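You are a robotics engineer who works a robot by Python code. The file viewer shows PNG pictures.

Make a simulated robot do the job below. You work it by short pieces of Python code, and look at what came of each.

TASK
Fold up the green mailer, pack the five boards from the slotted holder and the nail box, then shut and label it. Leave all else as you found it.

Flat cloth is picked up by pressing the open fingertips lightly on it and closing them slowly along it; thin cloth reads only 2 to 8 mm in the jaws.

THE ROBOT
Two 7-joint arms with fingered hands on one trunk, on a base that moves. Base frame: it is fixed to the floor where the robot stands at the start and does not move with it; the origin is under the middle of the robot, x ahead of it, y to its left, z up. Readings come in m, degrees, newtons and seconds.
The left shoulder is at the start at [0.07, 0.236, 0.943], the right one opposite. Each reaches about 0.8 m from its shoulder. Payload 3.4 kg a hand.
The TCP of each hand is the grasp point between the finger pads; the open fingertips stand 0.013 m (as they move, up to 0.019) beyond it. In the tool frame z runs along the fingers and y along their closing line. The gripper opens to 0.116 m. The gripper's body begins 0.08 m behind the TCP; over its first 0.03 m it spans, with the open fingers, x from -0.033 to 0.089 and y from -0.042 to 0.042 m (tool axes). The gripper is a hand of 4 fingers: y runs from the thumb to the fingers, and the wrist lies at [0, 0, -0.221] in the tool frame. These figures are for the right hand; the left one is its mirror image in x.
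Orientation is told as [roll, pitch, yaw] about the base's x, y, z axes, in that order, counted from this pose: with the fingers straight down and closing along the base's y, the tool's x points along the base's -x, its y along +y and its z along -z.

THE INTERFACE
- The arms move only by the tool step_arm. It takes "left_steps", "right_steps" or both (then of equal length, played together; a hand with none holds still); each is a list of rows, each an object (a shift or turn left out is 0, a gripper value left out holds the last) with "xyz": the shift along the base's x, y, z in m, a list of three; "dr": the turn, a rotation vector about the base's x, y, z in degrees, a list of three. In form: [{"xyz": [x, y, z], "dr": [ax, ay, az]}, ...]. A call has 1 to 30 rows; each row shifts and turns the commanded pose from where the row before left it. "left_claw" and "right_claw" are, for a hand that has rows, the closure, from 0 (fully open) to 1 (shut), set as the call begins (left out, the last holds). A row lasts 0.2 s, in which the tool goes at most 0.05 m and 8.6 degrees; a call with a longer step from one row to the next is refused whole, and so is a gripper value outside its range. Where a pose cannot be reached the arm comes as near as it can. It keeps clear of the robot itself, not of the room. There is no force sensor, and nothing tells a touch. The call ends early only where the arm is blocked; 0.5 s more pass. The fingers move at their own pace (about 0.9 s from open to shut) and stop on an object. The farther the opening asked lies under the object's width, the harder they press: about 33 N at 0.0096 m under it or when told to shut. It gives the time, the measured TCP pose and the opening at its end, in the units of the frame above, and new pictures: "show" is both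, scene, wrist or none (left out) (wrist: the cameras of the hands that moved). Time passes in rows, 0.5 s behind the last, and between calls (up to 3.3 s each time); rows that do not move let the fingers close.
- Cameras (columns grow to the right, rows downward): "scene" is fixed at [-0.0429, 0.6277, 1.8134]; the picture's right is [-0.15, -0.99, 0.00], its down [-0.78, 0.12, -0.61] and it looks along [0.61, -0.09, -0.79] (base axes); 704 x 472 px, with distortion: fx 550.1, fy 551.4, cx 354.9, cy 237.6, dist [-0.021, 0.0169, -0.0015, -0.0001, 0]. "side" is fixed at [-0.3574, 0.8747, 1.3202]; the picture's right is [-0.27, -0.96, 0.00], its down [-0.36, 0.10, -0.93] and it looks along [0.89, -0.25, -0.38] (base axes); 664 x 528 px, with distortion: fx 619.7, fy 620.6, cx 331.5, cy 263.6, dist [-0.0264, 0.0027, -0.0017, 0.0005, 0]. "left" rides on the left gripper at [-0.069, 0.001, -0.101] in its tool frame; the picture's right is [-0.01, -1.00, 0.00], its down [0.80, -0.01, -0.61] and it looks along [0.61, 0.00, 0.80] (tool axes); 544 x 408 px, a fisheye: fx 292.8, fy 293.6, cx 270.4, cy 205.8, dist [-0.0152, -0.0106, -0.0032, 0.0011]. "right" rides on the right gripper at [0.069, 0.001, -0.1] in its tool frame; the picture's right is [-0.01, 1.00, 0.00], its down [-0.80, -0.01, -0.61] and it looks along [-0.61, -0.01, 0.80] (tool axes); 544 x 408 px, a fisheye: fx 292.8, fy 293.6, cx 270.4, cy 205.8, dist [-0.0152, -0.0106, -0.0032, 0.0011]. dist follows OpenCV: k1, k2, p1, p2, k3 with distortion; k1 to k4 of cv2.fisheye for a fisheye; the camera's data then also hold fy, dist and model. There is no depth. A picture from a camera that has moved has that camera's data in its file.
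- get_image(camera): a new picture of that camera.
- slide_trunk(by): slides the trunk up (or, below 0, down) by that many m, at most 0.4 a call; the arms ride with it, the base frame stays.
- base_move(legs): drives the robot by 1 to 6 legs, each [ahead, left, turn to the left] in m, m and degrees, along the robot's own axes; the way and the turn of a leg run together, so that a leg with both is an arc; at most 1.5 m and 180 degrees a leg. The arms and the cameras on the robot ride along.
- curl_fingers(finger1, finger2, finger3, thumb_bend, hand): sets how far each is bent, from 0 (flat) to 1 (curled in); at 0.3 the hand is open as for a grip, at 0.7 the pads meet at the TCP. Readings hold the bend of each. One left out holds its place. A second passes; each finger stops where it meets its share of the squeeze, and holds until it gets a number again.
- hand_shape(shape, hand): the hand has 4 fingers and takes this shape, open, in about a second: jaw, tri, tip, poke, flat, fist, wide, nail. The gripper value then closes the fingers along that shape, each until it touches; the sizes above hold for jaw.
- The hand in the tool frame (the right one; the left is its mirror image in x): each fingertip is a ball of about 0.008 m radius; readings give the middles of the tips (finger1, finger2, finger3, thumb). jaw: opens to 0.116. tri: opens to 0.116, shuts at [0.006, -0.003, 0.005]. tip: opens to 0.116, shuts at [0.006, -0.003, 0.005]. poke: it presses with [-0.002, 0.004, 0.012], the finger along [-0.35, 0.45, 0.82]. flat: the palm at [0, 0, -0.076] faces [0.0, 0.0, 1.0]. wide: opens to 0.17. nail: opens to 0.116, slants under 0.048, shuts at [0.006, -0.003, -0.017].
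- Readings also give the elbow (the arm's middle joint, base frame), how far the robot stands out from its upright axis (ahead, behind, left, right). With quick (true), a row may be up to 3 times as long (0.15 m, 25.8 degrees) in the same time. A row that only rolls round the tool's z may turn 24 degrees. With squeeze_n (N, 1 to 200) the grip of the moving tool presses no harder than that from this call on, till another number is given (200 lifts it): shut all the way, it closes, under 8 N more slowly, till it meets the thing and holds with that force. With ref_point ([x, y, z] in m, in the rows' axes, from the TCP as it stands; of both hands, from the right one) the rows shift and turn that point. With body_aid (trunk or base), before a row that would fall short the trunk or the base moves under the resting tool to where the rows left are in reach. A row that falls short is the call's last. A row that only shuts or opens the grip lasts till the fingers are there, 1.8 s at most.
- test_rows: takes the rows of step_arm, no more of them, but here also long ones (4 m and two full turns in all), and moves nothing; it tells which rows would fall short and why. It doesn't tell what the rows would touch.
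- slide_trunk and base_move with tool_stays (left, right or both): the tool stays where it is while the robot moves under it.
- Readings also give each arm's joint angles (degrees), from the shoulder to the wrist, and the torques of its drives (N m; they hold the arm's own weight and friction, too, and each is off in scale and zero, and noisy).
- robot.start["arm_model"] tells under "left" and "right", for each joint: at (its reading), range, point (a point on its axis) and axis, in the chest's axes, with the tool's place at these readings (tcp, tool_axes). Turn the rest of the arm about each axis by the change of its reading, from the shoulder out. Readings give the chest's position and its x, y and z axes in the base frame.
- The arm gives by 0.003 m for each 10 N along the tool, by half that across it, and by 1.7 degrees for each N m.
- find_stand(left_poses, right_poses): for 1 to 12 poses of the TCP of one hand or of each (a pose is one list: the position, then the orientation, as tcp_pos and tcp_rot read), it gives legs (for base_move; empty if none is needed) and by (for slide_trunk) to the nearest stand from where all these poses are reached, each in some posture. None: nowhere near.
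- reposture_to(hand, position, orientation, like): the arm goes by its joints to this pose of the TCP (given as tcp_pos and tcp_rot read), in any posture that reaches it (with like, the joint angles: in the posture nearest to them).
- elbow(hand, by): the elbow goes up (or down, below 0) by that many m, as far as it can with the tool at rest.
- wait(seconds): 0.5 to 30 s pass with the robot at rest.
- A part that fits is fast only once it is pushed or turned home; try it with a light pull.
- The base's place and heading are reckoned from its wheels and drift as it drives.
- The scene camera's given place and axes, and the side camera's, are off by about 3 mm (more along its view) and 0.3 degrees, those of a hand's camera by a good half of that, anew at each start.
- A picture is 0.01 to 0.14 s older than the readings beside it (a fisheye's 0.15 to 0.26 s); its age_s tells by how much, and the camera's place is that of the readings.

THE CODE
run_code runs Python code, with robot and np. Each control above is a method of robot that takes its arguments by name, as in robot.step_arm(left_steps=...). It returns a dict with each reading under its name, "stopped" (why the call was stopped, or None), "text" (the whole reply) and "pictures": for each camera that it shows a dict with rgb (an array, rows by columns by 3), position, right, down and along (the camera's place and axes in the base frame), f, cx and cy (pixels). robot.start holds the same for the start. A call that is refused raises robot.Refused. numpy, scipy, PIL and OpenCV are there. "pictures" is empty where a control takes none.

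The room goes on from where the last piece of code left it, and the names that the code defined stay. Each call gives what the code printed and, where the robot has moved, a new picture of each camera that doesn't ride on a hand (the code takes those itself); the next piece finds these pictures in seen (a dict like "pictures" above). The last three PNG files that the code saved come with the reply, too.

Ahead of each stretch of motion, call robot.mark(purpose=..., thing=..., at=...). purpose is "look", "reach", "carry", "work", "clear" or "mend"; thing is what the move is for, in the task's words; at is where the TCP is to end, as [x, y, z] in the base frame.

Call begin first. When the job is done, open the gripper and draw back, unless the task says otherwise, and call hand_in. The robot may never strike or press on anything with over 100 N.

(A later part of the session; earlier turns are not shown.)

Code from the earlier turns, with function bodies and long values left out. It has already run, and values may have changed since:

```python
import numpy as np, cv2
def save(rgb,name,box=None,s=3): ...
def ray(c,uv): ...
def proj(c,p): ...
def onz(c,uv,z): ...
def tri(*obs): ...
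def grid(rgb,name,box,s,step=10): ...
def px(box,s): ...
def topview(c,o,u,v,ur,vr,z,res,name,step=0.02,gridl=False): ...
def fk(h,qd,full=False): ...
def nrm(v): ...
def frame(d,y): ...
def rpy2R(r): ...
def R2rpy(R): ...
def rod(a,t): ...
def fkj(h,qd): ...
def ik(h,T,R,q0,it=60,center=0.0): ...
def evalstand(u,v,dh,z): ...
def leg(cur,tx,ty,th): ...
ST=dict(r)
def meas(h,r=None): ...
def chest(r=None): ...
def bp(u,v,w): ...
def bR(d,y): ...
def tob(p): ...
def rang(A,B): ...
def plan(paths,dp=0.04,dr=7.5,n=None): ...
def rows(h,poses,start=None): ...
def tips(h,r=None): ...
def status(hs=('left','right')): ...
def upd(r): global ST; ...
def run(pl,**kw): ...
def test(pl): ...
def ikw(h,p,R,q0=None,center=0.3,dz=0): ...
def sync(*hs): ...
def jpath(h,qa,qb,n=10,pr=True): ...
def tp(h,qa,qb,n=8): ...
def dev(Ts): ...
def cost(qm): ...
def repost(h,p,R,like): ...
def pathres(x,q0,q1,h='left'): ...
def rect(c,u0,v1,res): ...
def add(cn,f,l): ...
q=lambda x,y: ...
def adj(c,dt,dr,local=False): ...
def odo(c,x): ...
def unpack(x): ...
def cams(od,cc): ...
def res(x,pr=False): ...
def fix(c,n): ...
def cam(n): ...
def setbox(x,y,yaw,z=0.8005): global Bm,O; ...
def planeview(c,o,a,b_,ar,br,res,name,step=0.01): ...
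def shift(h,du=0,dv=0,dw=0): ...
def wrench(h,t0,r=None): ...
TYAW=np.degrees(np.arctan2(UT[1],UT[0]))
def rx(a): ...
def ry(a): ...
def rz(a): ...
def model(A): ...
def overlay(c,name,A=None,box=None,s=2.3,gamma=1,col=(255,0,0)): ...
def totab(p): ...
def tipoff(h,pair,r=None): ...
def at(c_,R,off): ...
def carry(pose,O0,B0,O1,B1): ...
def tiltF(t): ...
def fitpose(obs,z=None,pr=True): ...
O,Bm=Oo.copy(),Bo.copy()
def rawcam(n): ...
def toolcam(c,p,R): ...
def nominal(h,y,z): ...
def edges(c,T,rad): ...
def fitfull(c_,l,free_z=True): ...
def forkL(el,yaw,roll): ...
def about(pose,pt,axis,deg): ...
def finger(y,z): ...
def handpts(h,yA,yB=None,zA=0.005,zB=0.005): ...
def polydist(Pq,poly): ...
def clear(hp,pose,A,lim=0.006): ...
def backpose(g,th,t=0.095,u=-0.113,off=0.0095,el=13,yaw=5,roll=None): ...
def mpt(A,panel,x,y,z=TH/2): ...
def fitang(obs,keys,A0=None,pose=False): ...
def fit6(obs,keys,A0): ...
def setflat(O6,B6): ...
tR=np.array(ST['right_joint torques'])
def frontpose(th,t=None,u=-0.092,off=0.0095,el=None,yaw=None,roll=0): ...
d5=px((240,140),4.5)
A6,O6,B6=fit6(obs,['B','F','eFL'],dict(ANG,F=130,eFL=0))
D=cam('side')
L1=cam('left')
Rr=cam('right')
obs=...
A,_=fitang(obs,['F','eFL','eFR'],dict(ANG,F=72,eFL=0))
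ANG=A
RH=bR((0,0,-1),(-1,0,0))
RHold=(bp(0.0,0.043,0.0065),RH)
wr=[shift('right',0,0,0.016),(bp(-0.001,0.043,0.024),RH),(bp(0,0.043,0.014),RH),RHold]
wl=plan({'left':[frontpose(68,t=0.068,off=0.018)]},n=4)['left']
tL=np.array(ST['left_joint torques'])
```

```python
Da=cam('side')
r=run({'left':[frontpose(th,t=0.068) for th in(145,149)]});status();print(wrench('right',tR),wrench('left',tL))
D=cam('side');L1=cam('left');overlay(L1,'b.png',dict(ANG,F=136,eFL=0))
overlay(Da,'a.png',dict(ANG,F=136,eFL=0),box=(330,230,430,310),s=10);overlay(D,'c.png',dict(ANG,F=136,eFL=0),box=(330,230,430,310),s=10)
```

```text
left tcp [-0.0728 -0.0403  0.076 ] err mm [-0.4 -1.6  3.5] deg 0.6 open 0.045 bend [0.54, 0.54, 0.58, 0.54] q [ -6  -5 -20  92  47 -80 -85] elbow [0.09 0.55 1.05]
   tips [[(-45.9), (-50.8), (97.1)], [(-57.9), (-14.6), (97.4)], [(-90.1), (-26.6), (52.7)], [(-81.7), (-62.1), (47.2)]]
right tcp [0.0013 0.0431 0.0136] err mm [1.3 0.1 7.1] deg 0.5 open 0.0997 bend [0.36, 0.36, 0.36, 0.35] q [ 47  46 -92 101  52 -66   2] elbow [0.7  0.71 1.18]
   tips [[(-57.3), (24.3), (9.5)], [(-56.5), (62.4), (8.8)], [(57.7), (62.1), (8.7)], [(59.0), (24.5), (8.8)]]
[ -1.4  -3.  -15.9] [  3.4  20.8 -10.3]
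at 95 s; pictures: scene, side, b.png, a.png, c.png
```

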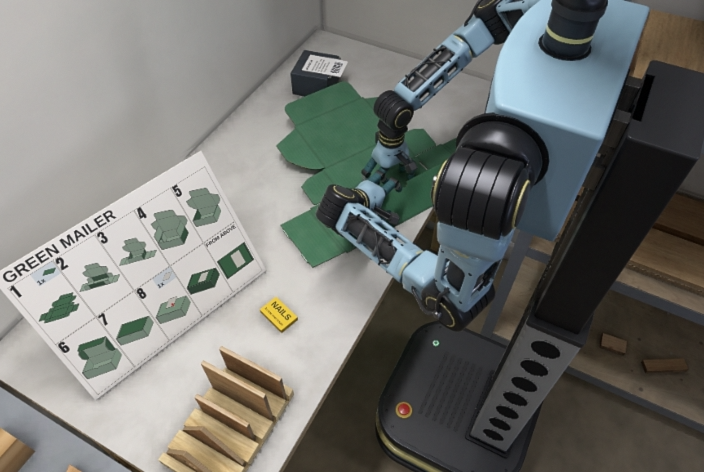

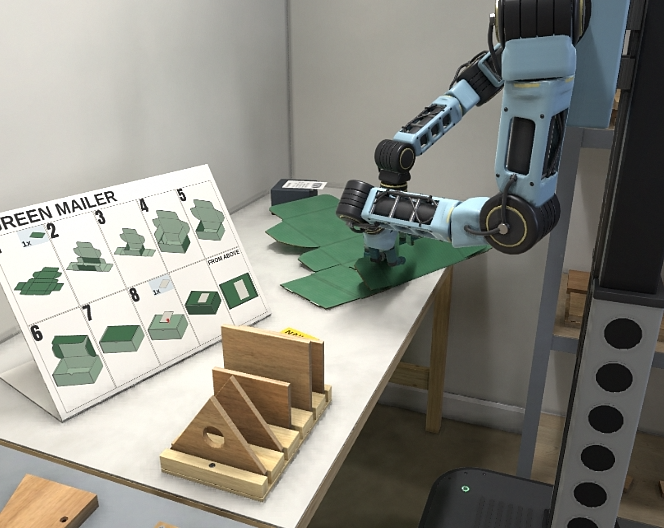

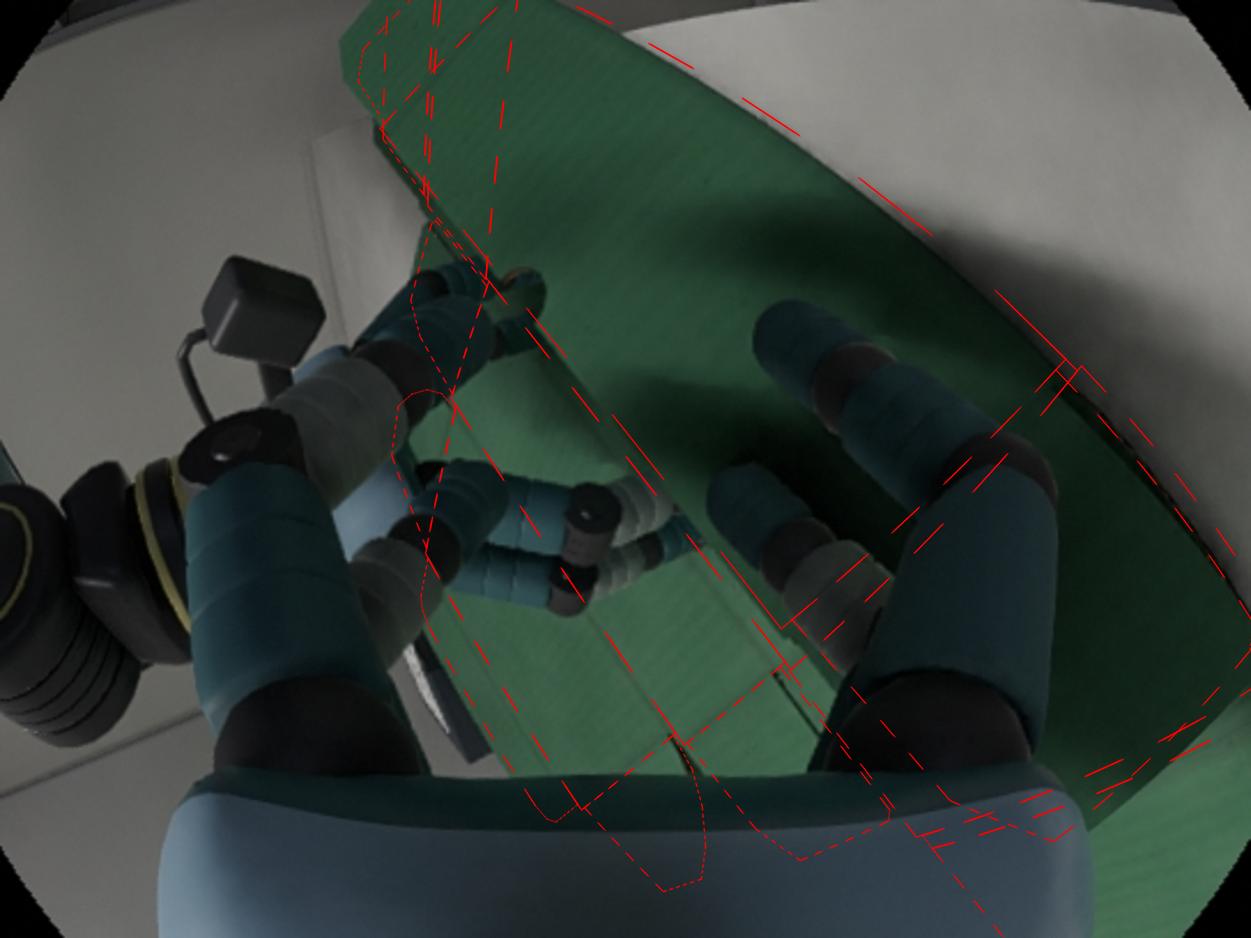

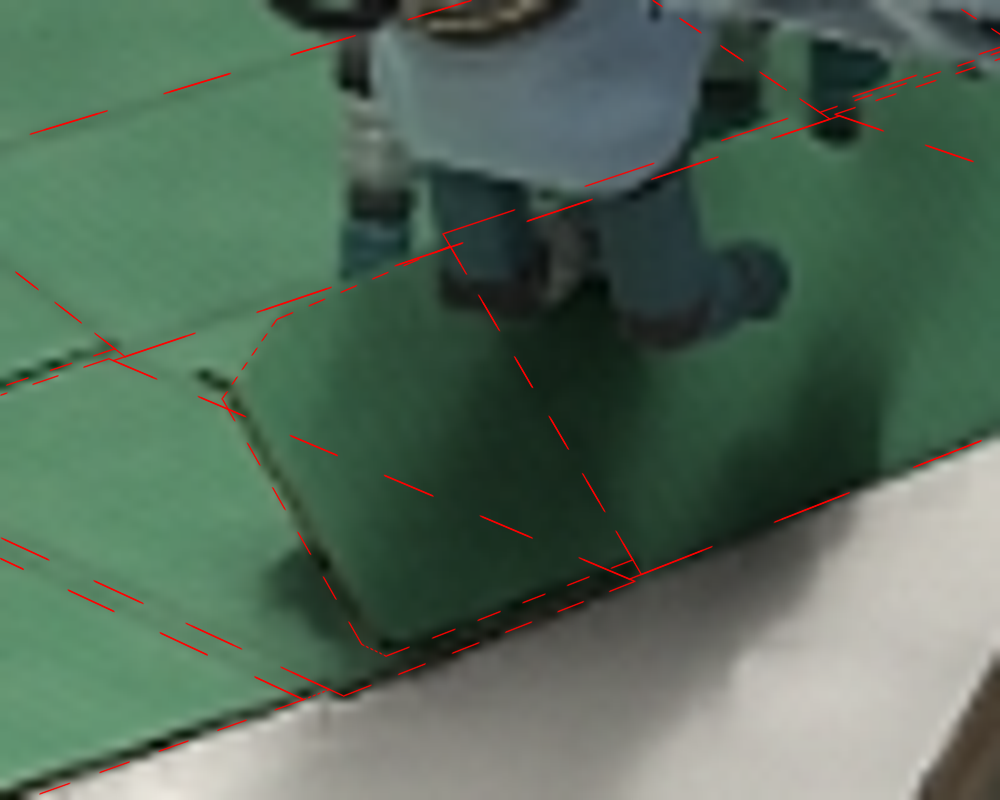

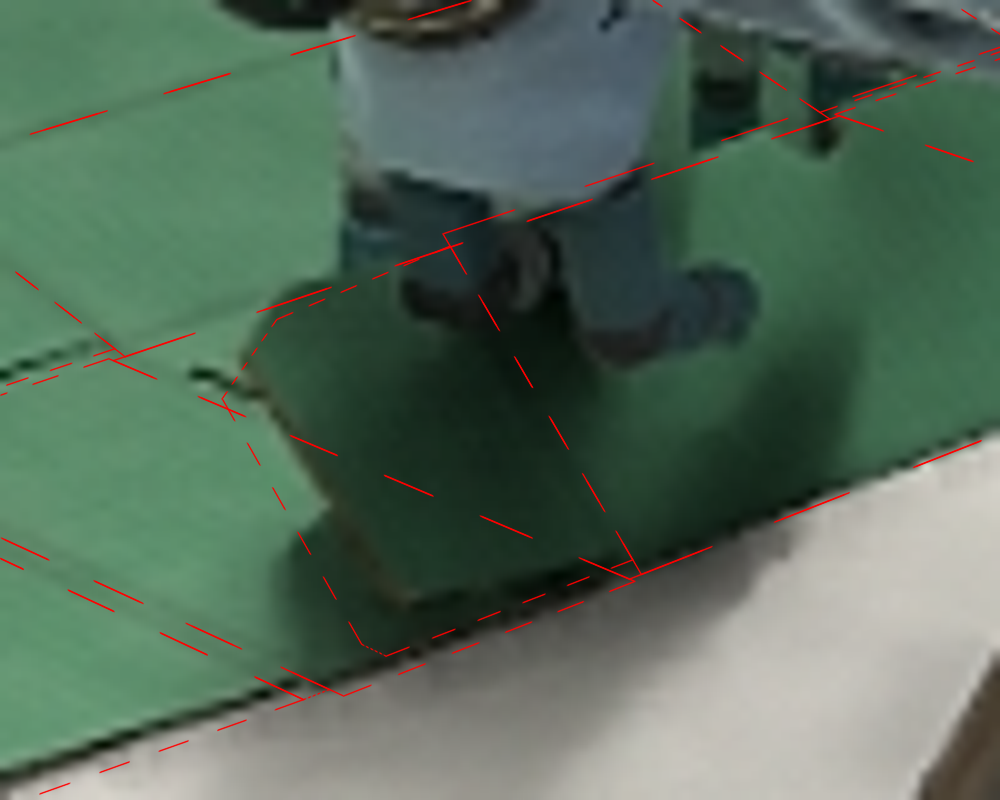

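```python
r=run({'left':[frontpose(139,t=0.068)]});upd(robot.wait(seconds=12))
robot.mark(purpose="clear",thing="green mailer front wall",at=list(map(float,frontpose(70,t=0.068,off=0.022)[0])))
r=run({'left':[frontpose(th,t=0.068,off=o) for th,o in((128,.0095),(115,.0095),(102,.0095),(92,.010),(84,.012),(76,.016),(70,.022))]});status()
D=cam('side');L1=cam('left');Rr=cam('right');overlay(L1,'b.png',dict(ANG,F=71,eFL=0));overlay(D,'c.png',dict(ANG,F=71,eFL=0),box=(240,140,520,350),s=4.5);overlay(Rr,'a.png')
```

```text
left tcp [-0.0713 -0.1316  0.0891] err mm [ 0.4 -0.   2.2] deg 0.2 open 0.0461 bend [0.54, 0.54, 0.53, 0.54] q [-36  -2 -14 115  50 -69 -89] elbow [0.07 0.41 1.08]
   tips [[(-44.1), (-135.7), (112.1)], [(-65.4), (-104.1), (112.6)], [(-92.6), (-123.2), (59.4)], [(-71.8), (-153.3), (58.9)]]
right tcp [-0.0001  0.0437  0.0145] err mm [-0.1  0.7  8. ] deg 0.4 open 0.0972 bend [0.37, 0.39, 0.37, 0.37] q [ 47  46 -92 101  52 -66   2] elbow [0.7  0.71 1.18]
   tips [[(-55.6), (25.6), (9.5)], [(-53.7), (63.5), (9.7)], [(54.7), (62.1), (8.8)], [(54.9), (25.4), (9.2)]]
at 111 s; pictures: scene, side, b.png, c.png, a.png
```

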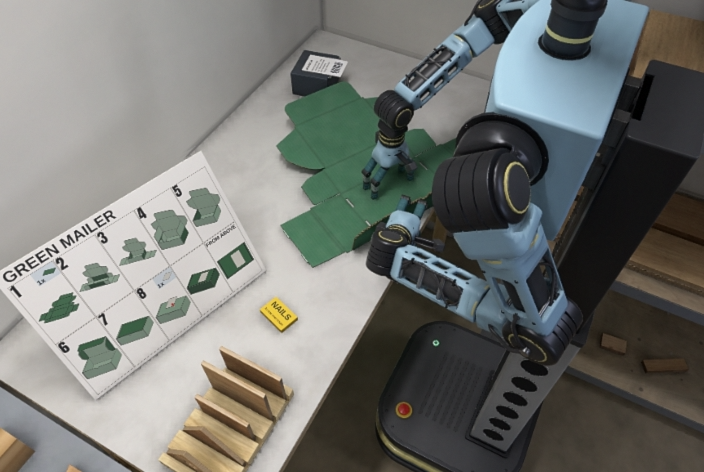

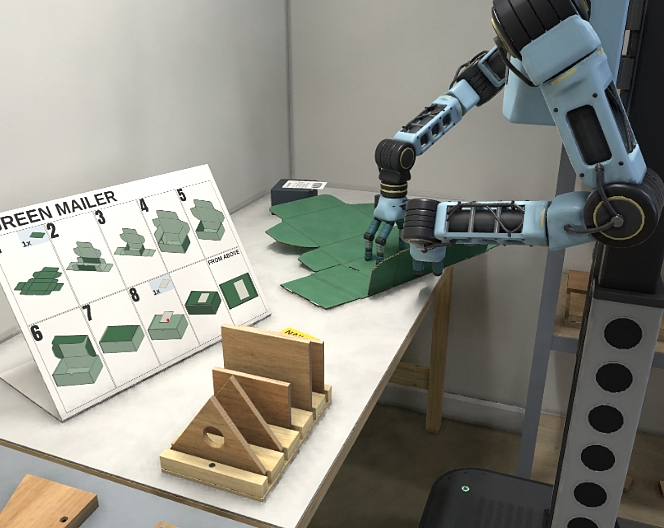

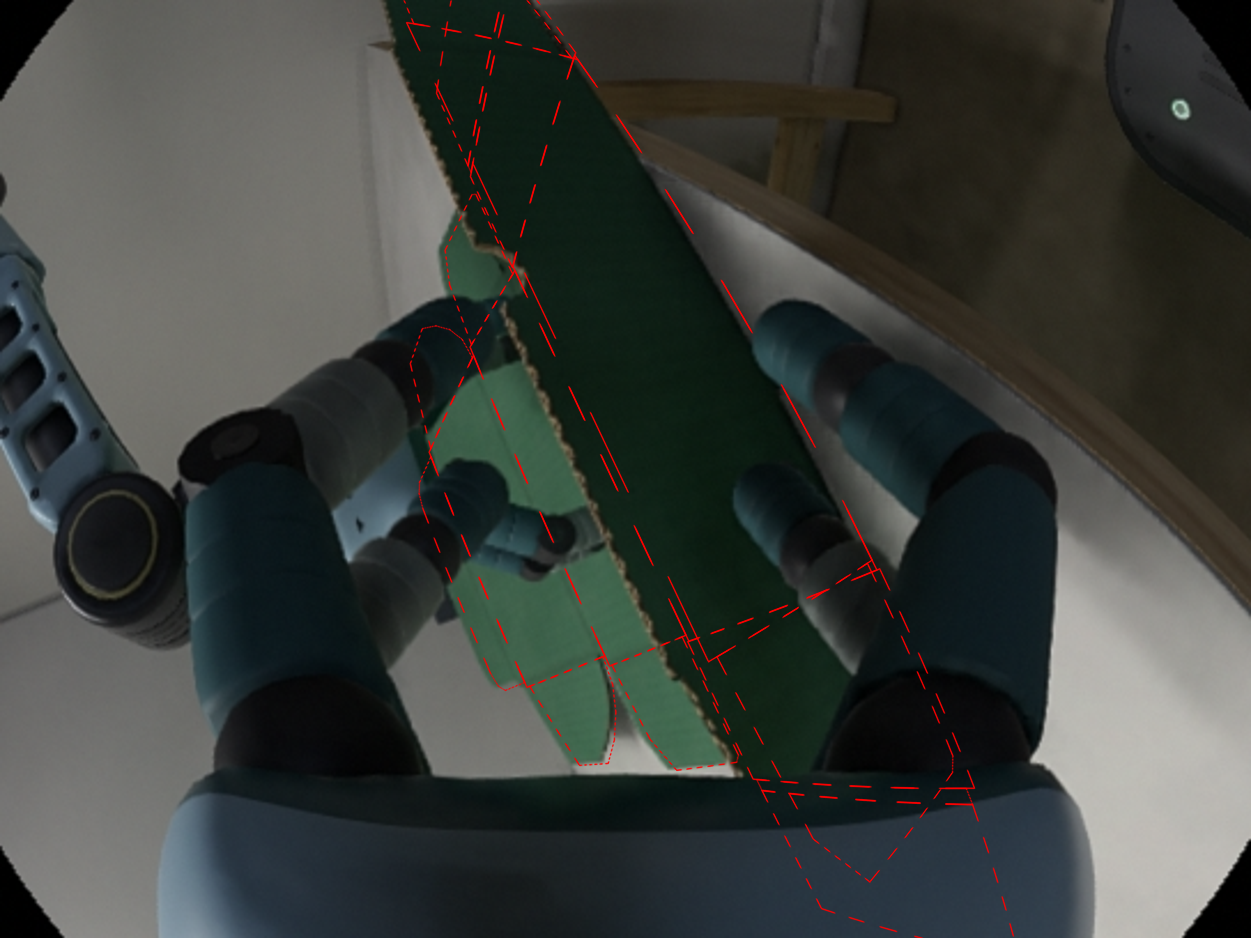

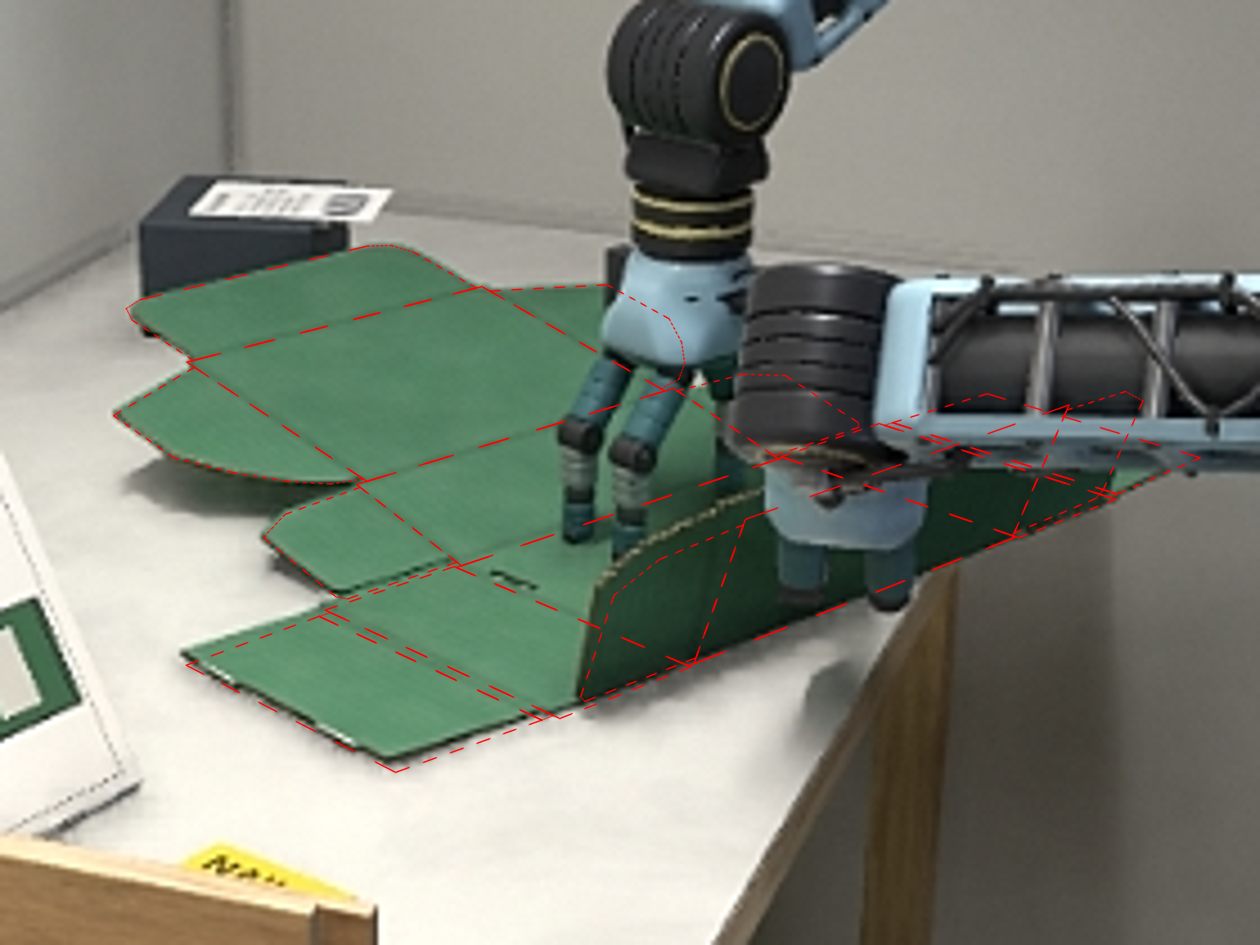

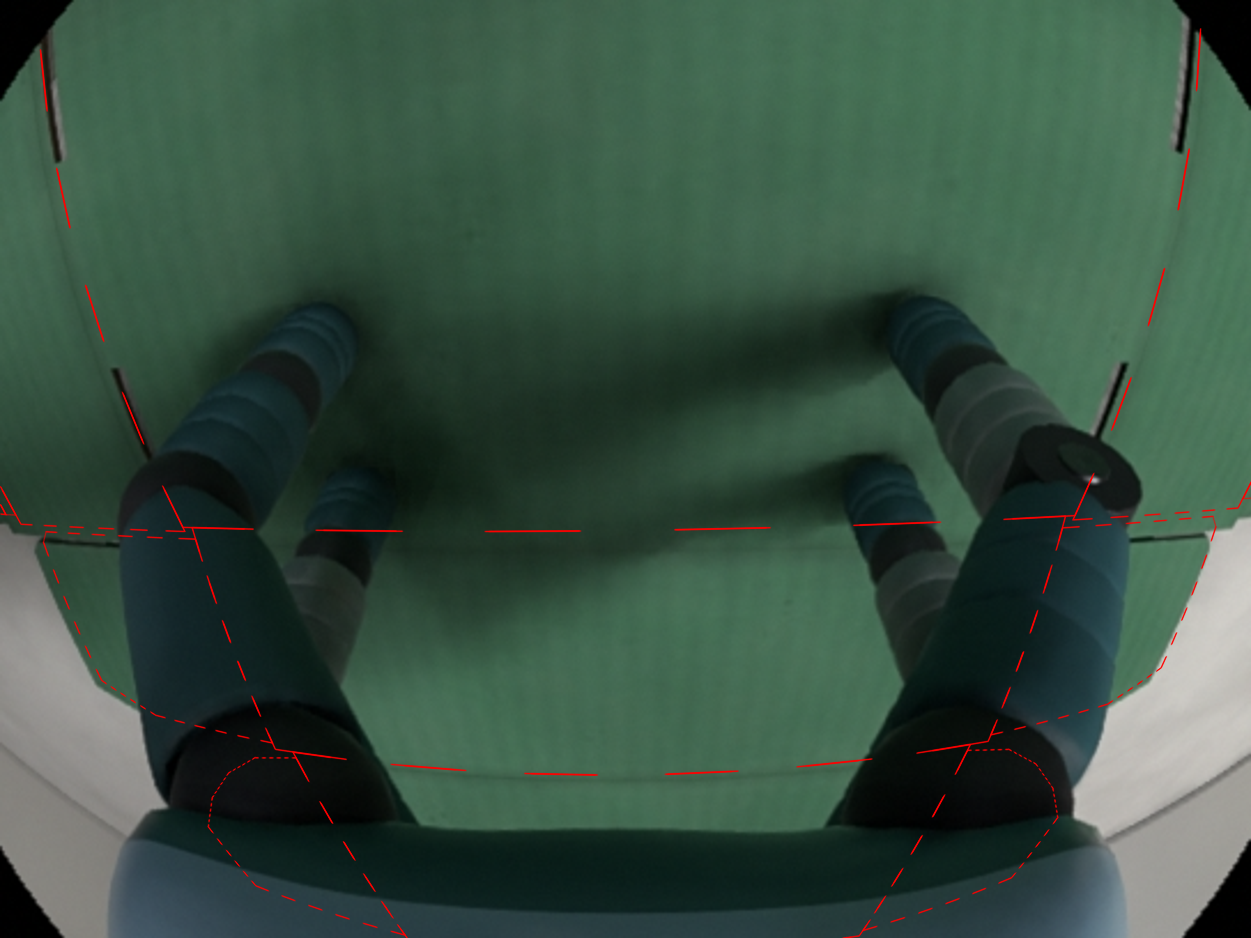

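```python
obs=[(Rr,q(59,162),'base',(.114,-.0253)),(Rr,q(117,368),'base',(.114,.0253)),(Rr,q(1179,152),'base',(-.114,-.0253)),(Rr,q(1124,363),'base',(-.114,.0253)),
(D,d5(180,654),'iL',(-.2905,.0725)),(D,d5(386,758),'iL',(-.2905,-.0725)),(D,d5(113,414),'dL',(-.182,.282)),(D,d5(608,285),'dR',(.182,.282)),(D,d5(261,535),'eBL',(-.191,.143)),
(D,d5(579,695),'eFL',(-.191,-.086,0)),(D,d5(596,587),'eFL',(-.191,-.143,0)),(D,d5(643,545),'eFL',(-.168,-.155,0)),(L1,q(478,246),'F',(.011,-.161)),(L1,q(505,303),'F',(-.011,-.161)),(L1,q(671,676),'F',(-.1165,-.161))]
A6,O6,B6=fit6(obs,['B','F','eFL'],dict(ANG,F=80,eFL=0))
setflat(O6,B6);ANG=A6;print(totab(O),np.degrees(np.arctan2(Bm[1,0],Bm[0,0]))-TYAW)
```

```text
{'B': 12.6, 'F': 76.0, 'eFL': -2.1} shift [0.9 3.8 1.8] pitch,roll,yaw [ 0.  -0.1 -0.7] res [ 0.6 -0.3 -0.2  0.2 -0.4  0.   0.1 -0.2 -0.2 -0.2 -0.5  0.5 -0.2  0.2  0.1  0.1 -0.4 -1.1 -0.7 -0.4  1.1 -0.4  0.1  0.6 -0.4 -0.6 -0.7  0.8  0.4
 -0.2]
[0.4513 0.8108 0.8005] -28.109329255092256
at 111 s; pictures: none, as the robot has not moved
```

```python
def diffim(a,b,name,box,s):
    A_=np.asarray(a['rgb']).astype(float);B_=np.asarray(b['rgb']).astype(float)
    im=np.stack([A_.mean(2),B_.mean(2),B_.mean(2)],2);im=255*(im/255)**0.7;save(im,name,box,s)
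La,Da=L1,D
upd(robot.wait(seconds=20))
L1=cam('left');D=cam('side');diffim(La,L1,'a.png',(0,0,544,408),2.3);diffim(Da,D,'b.png',(250,170,520,330),5)
```

```text
at 131 s; pictures: scene, side, a.png, b.png
```

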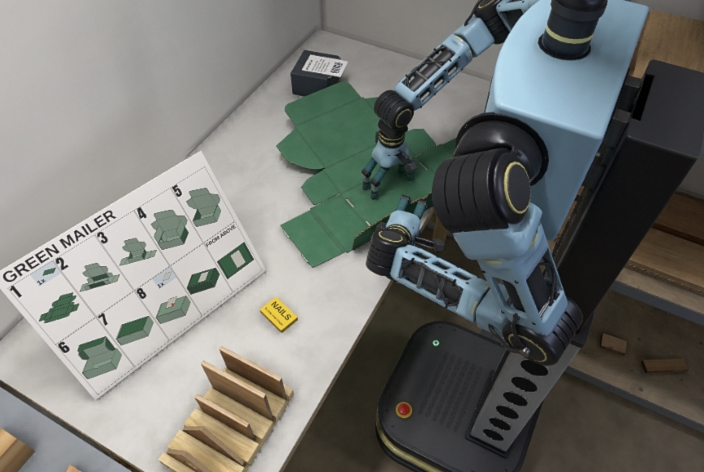

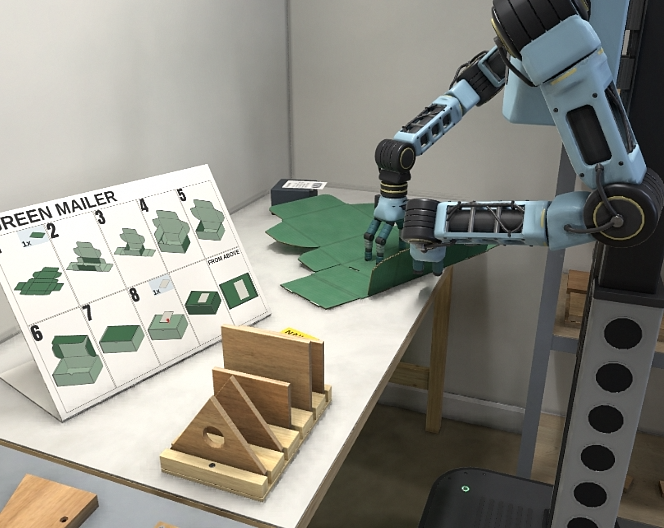

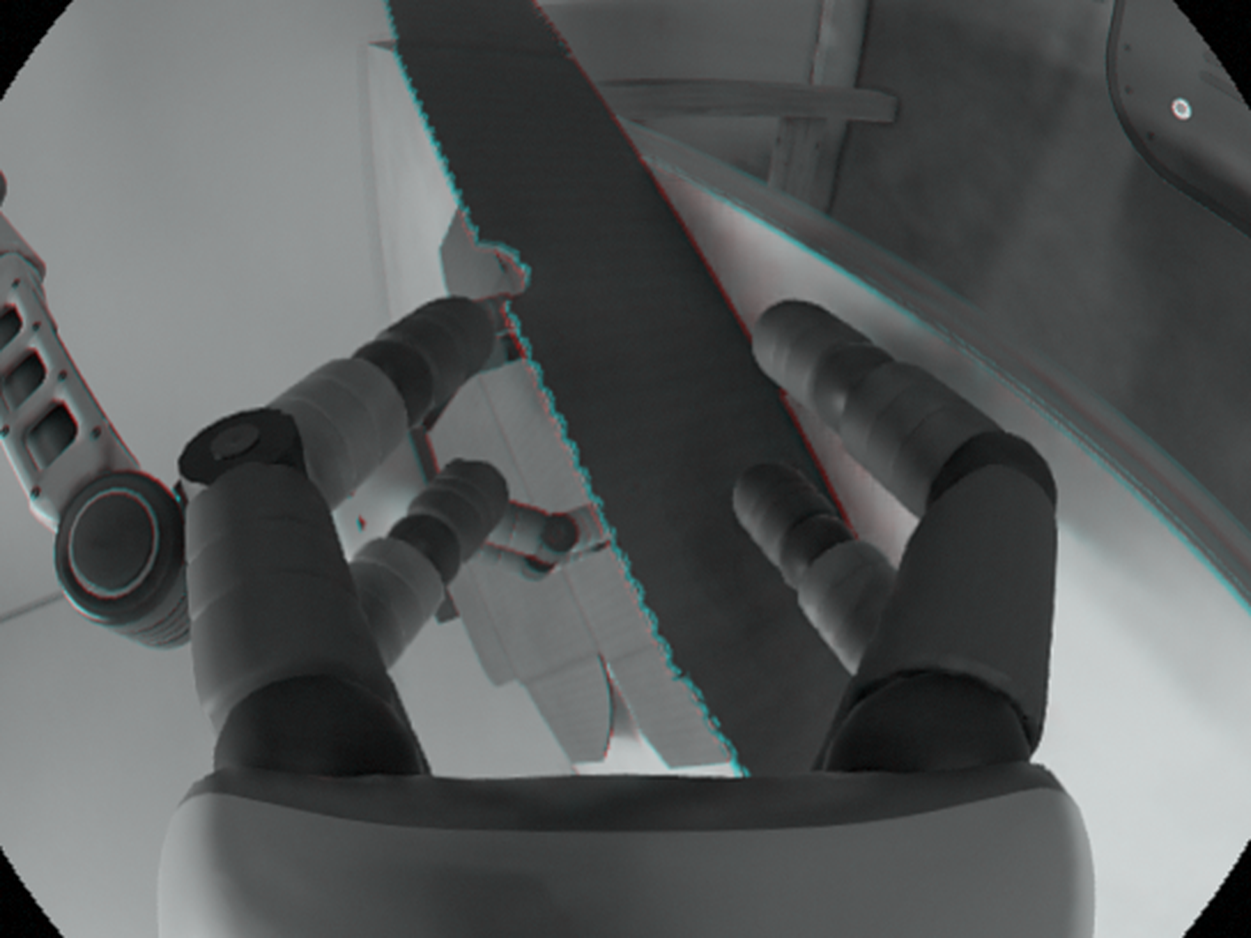

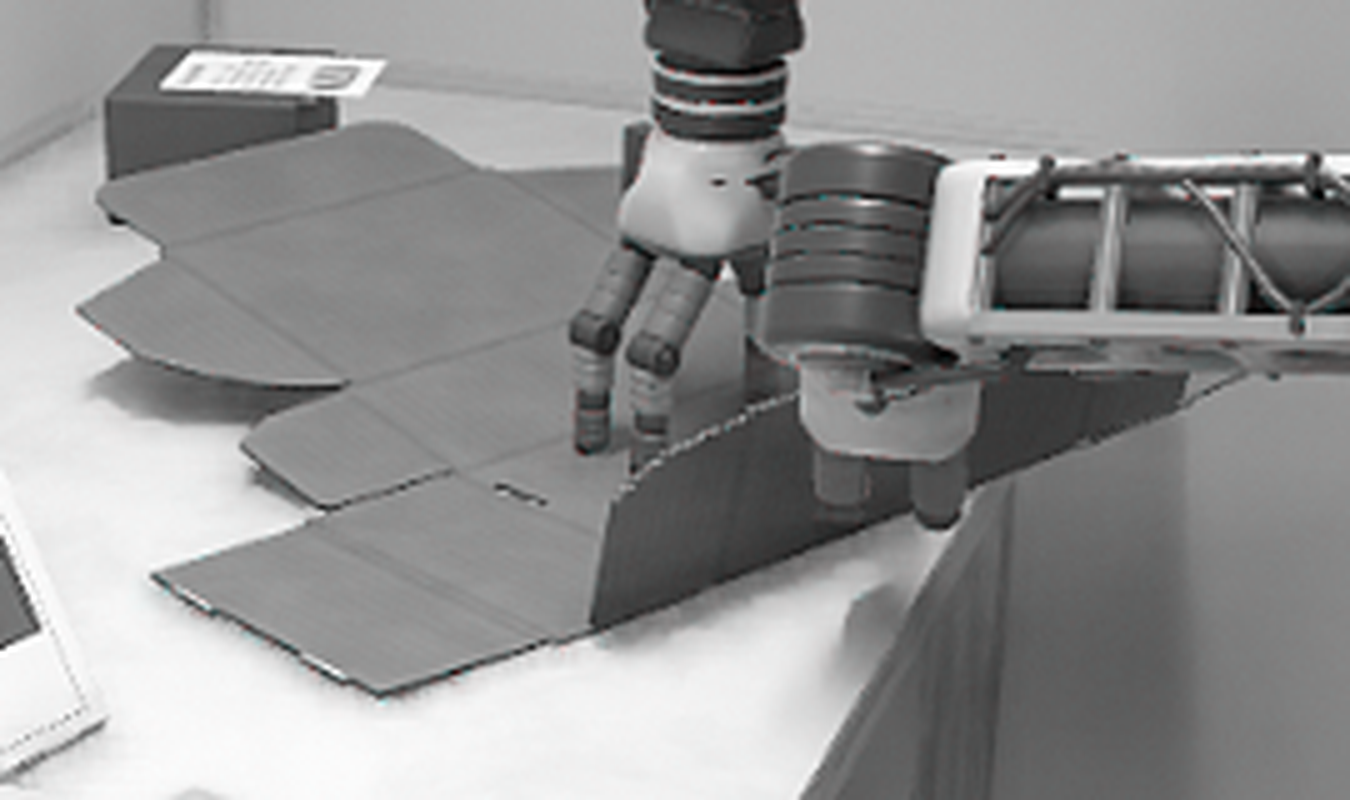

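```python
import inspect, time
S=cam('scene'); D=cam('side')
save(S['rgb'],'s.png',(0,0,704,472),2)
save(D['rgb'],'d.png',(0,0,664,528),2)
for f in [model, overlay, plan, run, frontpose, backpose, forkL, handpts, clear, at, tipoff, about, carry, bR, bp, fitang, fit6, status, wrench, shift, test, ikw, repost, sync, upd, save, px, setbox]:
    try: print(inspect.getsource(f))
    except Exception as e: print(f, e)
```

```text
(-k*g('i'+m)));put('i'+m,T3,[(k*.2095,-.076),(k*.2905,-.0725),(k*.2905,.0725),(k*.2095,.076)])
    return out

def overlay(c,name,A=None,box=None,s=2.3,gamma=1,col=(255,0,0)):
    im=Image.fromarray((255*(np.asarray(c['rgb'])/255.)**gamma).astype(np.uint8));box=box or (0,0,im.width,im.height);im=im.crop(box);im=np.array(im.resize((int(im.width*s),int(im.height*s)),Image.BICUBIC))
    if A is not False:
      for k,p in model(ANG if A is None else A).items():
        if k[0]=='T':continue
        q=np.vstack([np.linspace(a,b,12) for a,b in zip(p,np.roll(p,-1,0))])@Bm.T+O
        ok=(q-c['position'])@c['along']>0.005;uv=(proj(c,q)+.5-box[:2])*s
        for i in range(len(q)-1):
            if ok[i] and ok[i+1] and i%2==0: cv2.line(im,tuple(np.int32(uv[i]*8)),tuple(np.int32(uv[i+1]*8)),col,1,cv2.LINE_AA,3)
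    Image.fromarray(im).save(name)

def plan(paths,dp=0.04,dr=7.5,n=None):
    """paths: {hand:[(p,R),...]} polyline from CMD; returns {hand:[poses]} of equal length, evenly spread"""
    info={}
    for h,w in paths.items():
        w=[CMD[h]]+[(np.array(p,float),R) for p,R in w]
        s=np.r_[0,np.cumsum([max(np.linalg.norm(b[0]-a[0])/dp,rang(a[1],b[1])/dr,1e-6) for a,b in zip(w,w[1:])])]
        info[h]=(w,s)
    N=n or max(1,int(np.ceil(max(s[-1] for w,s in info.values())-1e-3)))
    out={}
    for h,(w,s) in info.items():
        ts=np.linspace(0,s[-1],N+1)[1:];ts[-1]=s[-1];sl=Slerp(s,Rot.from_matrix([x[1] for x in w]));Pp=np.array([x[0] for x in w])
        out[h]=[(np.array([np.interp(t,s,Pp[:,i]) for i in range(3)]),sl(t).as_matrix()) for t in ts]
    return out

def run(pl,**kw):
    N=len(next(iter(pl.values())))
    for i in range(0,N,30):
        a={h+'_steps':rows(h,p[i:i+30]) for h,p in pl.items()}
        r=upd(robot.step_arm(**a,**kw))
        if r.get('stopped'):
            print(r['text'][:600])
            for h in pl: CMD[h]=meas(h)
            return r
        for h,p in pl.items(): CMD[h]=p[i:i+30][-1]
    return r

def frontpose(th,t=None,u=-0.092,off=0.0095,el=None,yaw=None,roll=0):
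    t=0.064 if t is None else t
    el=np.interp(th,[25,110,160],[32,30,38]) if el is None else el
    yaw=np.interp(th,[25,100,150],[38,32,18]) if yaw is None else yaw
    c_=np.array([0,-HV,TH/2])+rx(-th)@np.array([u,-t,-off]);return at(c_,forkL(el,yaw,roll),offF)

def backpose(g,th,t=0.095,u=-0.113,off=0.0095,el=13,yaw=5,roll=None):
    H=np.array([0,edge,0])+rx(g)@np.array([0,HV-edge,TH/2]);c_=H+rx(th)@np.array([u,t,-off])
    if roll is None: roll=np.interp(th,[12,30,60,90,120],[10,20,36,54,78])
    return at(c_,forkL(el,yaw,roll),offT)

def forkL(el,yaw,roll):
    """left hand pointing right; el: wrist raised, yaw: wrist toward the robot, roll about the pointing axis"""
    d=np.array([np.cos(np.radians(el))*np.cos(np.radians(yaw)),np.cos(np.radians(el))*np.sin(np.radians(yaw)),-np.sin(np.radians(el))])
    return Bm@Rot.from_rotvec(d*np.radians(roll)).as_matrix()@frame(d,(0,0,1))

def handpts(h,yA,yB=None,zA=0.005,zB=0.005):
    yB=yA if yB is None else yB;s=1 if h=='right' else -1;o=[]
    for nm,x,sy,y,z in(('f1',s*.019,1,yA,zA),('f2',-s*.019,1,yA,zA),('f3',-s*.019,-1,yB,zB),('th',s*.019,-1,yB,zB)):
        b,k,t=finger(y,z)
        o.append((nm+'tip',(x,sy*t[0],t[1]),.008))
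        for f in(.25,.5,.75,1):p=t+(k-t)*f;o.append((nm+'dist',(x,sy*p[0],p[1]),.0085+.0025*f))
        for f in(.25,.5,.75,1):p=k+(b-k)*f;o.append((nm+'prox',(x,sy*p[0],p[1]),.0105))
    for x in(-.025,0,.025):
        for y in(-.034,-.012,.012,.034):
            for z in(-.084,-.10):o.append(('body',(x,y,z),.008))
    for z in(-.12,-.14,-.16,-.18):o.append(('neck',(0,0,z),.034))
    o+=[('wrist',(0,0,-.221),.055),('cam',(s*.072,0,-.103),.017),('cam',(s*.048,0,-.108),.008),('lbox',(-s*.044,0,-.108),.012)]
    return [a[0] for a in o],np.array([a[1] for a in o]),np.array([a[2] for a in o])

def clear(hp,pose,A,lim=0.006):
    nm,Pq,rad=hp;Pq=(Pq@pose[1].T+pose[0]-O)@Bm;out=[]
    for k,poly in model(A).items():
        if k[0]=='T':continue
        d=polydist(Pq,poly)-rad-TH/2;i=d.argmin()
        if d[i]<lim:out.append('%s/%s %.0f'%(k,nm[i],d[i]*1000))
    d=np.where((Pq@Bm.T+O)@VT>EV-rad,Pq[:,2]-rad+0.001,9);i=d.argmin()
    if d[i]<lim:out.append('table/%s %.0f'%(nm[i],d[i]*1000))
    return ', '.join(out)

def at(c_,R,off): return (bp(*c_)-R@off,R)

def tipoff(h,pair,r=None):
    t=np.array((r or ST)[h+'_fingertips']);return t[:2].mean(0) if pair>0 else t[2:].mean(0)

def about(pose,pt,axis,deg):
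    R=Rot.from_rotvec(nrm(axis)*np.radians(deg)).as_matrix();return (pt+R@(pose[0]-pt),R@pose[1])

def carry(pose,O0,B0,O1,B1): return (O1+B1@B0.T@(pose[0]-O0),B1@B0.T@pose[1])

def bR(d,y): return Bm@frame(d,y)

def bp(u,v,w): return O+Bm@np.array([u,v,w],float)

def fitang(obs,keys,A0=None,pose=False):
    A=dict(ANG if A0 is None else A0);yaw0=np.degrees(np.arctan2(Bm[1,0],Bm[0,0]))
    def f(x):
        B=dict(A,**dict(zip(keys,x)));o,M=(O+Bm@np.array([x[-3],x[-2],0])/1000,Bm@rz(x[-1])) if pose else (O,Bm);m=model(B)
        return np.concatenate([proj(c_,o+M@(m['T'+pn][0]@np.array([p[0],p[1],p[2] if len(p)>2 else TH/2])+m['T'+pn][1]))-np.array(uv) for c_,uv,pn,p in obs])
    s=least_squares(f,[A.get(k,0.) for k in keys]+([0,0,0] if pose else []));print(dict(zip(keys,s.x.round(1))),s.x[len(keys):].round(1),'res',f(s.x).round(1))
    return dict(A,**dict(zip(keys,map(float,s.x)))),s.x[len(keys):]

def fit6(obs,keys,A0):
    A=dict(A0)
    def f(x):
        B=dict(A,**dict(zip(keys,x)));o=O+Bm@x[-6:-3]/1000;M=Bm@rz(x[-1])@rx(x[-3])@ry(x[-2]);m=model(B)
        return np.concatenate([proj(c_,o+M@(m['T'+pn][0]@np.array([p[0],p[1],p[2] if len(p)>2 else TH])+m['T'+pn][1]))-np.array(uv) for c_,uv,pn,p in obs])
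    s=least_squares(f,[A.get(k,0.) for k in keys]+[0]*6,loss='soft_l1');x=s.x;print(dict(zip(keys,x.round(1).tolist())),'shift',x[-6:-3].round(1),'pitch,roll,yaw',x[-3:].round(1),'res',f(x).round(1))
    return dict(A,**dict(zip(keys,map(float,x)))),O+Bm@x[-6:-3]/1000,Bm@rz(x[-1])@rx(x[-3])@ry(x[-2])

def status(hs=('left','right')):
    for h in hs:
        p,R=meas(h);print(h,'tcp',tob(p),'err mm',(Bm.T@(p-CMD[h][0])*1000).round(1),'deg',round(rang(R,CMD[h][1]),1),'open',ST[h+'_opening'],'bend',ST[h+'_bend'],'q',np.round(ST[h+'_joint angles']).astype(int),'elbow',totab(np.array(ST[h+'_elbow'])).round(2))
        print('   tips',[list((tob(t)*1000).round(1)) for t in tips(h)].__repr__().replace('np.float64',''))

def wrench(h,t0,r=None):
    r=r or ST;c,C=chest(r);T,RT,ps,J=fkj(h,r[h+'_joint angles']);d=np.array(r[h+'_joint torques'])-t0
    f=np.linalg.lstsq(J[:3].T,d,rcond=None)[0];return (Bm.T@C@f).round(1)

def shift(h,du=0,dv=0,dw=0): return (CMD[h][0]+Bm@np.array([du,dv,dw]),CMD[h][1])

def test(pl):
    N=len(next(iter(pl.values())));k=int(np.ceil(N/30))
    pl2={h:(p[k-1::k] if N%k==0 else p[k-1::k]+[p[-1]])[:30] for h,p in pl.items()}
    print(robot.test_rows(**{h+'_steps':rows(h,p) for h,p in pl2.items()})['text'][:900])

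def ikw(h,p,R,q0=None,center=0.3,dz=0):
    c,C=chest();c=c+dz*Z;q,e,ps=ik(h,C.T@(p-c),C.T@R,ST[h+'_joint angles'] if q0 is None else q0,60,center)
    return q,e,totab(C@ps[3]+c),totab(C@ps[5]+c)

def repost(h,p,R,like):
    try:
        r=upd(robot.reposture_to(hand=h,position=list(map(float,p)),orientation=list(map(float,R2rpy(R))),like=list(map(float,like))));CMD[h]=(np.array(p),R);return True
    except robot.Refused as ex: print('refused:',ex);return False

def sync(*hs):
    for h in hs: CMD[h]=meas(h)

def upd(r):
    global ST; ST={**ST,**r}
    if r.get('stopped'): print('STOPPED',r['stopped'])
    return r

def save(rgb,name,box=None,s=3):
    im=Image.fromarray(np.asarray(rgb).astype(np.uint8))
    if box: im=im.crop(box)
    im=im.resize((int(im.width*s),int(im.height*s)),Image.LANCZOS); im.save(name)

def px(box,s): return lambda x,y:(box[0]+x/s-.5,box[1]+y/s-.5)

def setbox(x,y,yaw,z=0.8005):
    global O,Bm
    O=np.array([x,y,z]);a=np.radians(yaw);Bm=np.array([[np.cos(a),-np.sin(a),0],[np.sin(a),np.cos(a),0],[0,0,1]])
at 131 s; pictures: s.png, d.png
```

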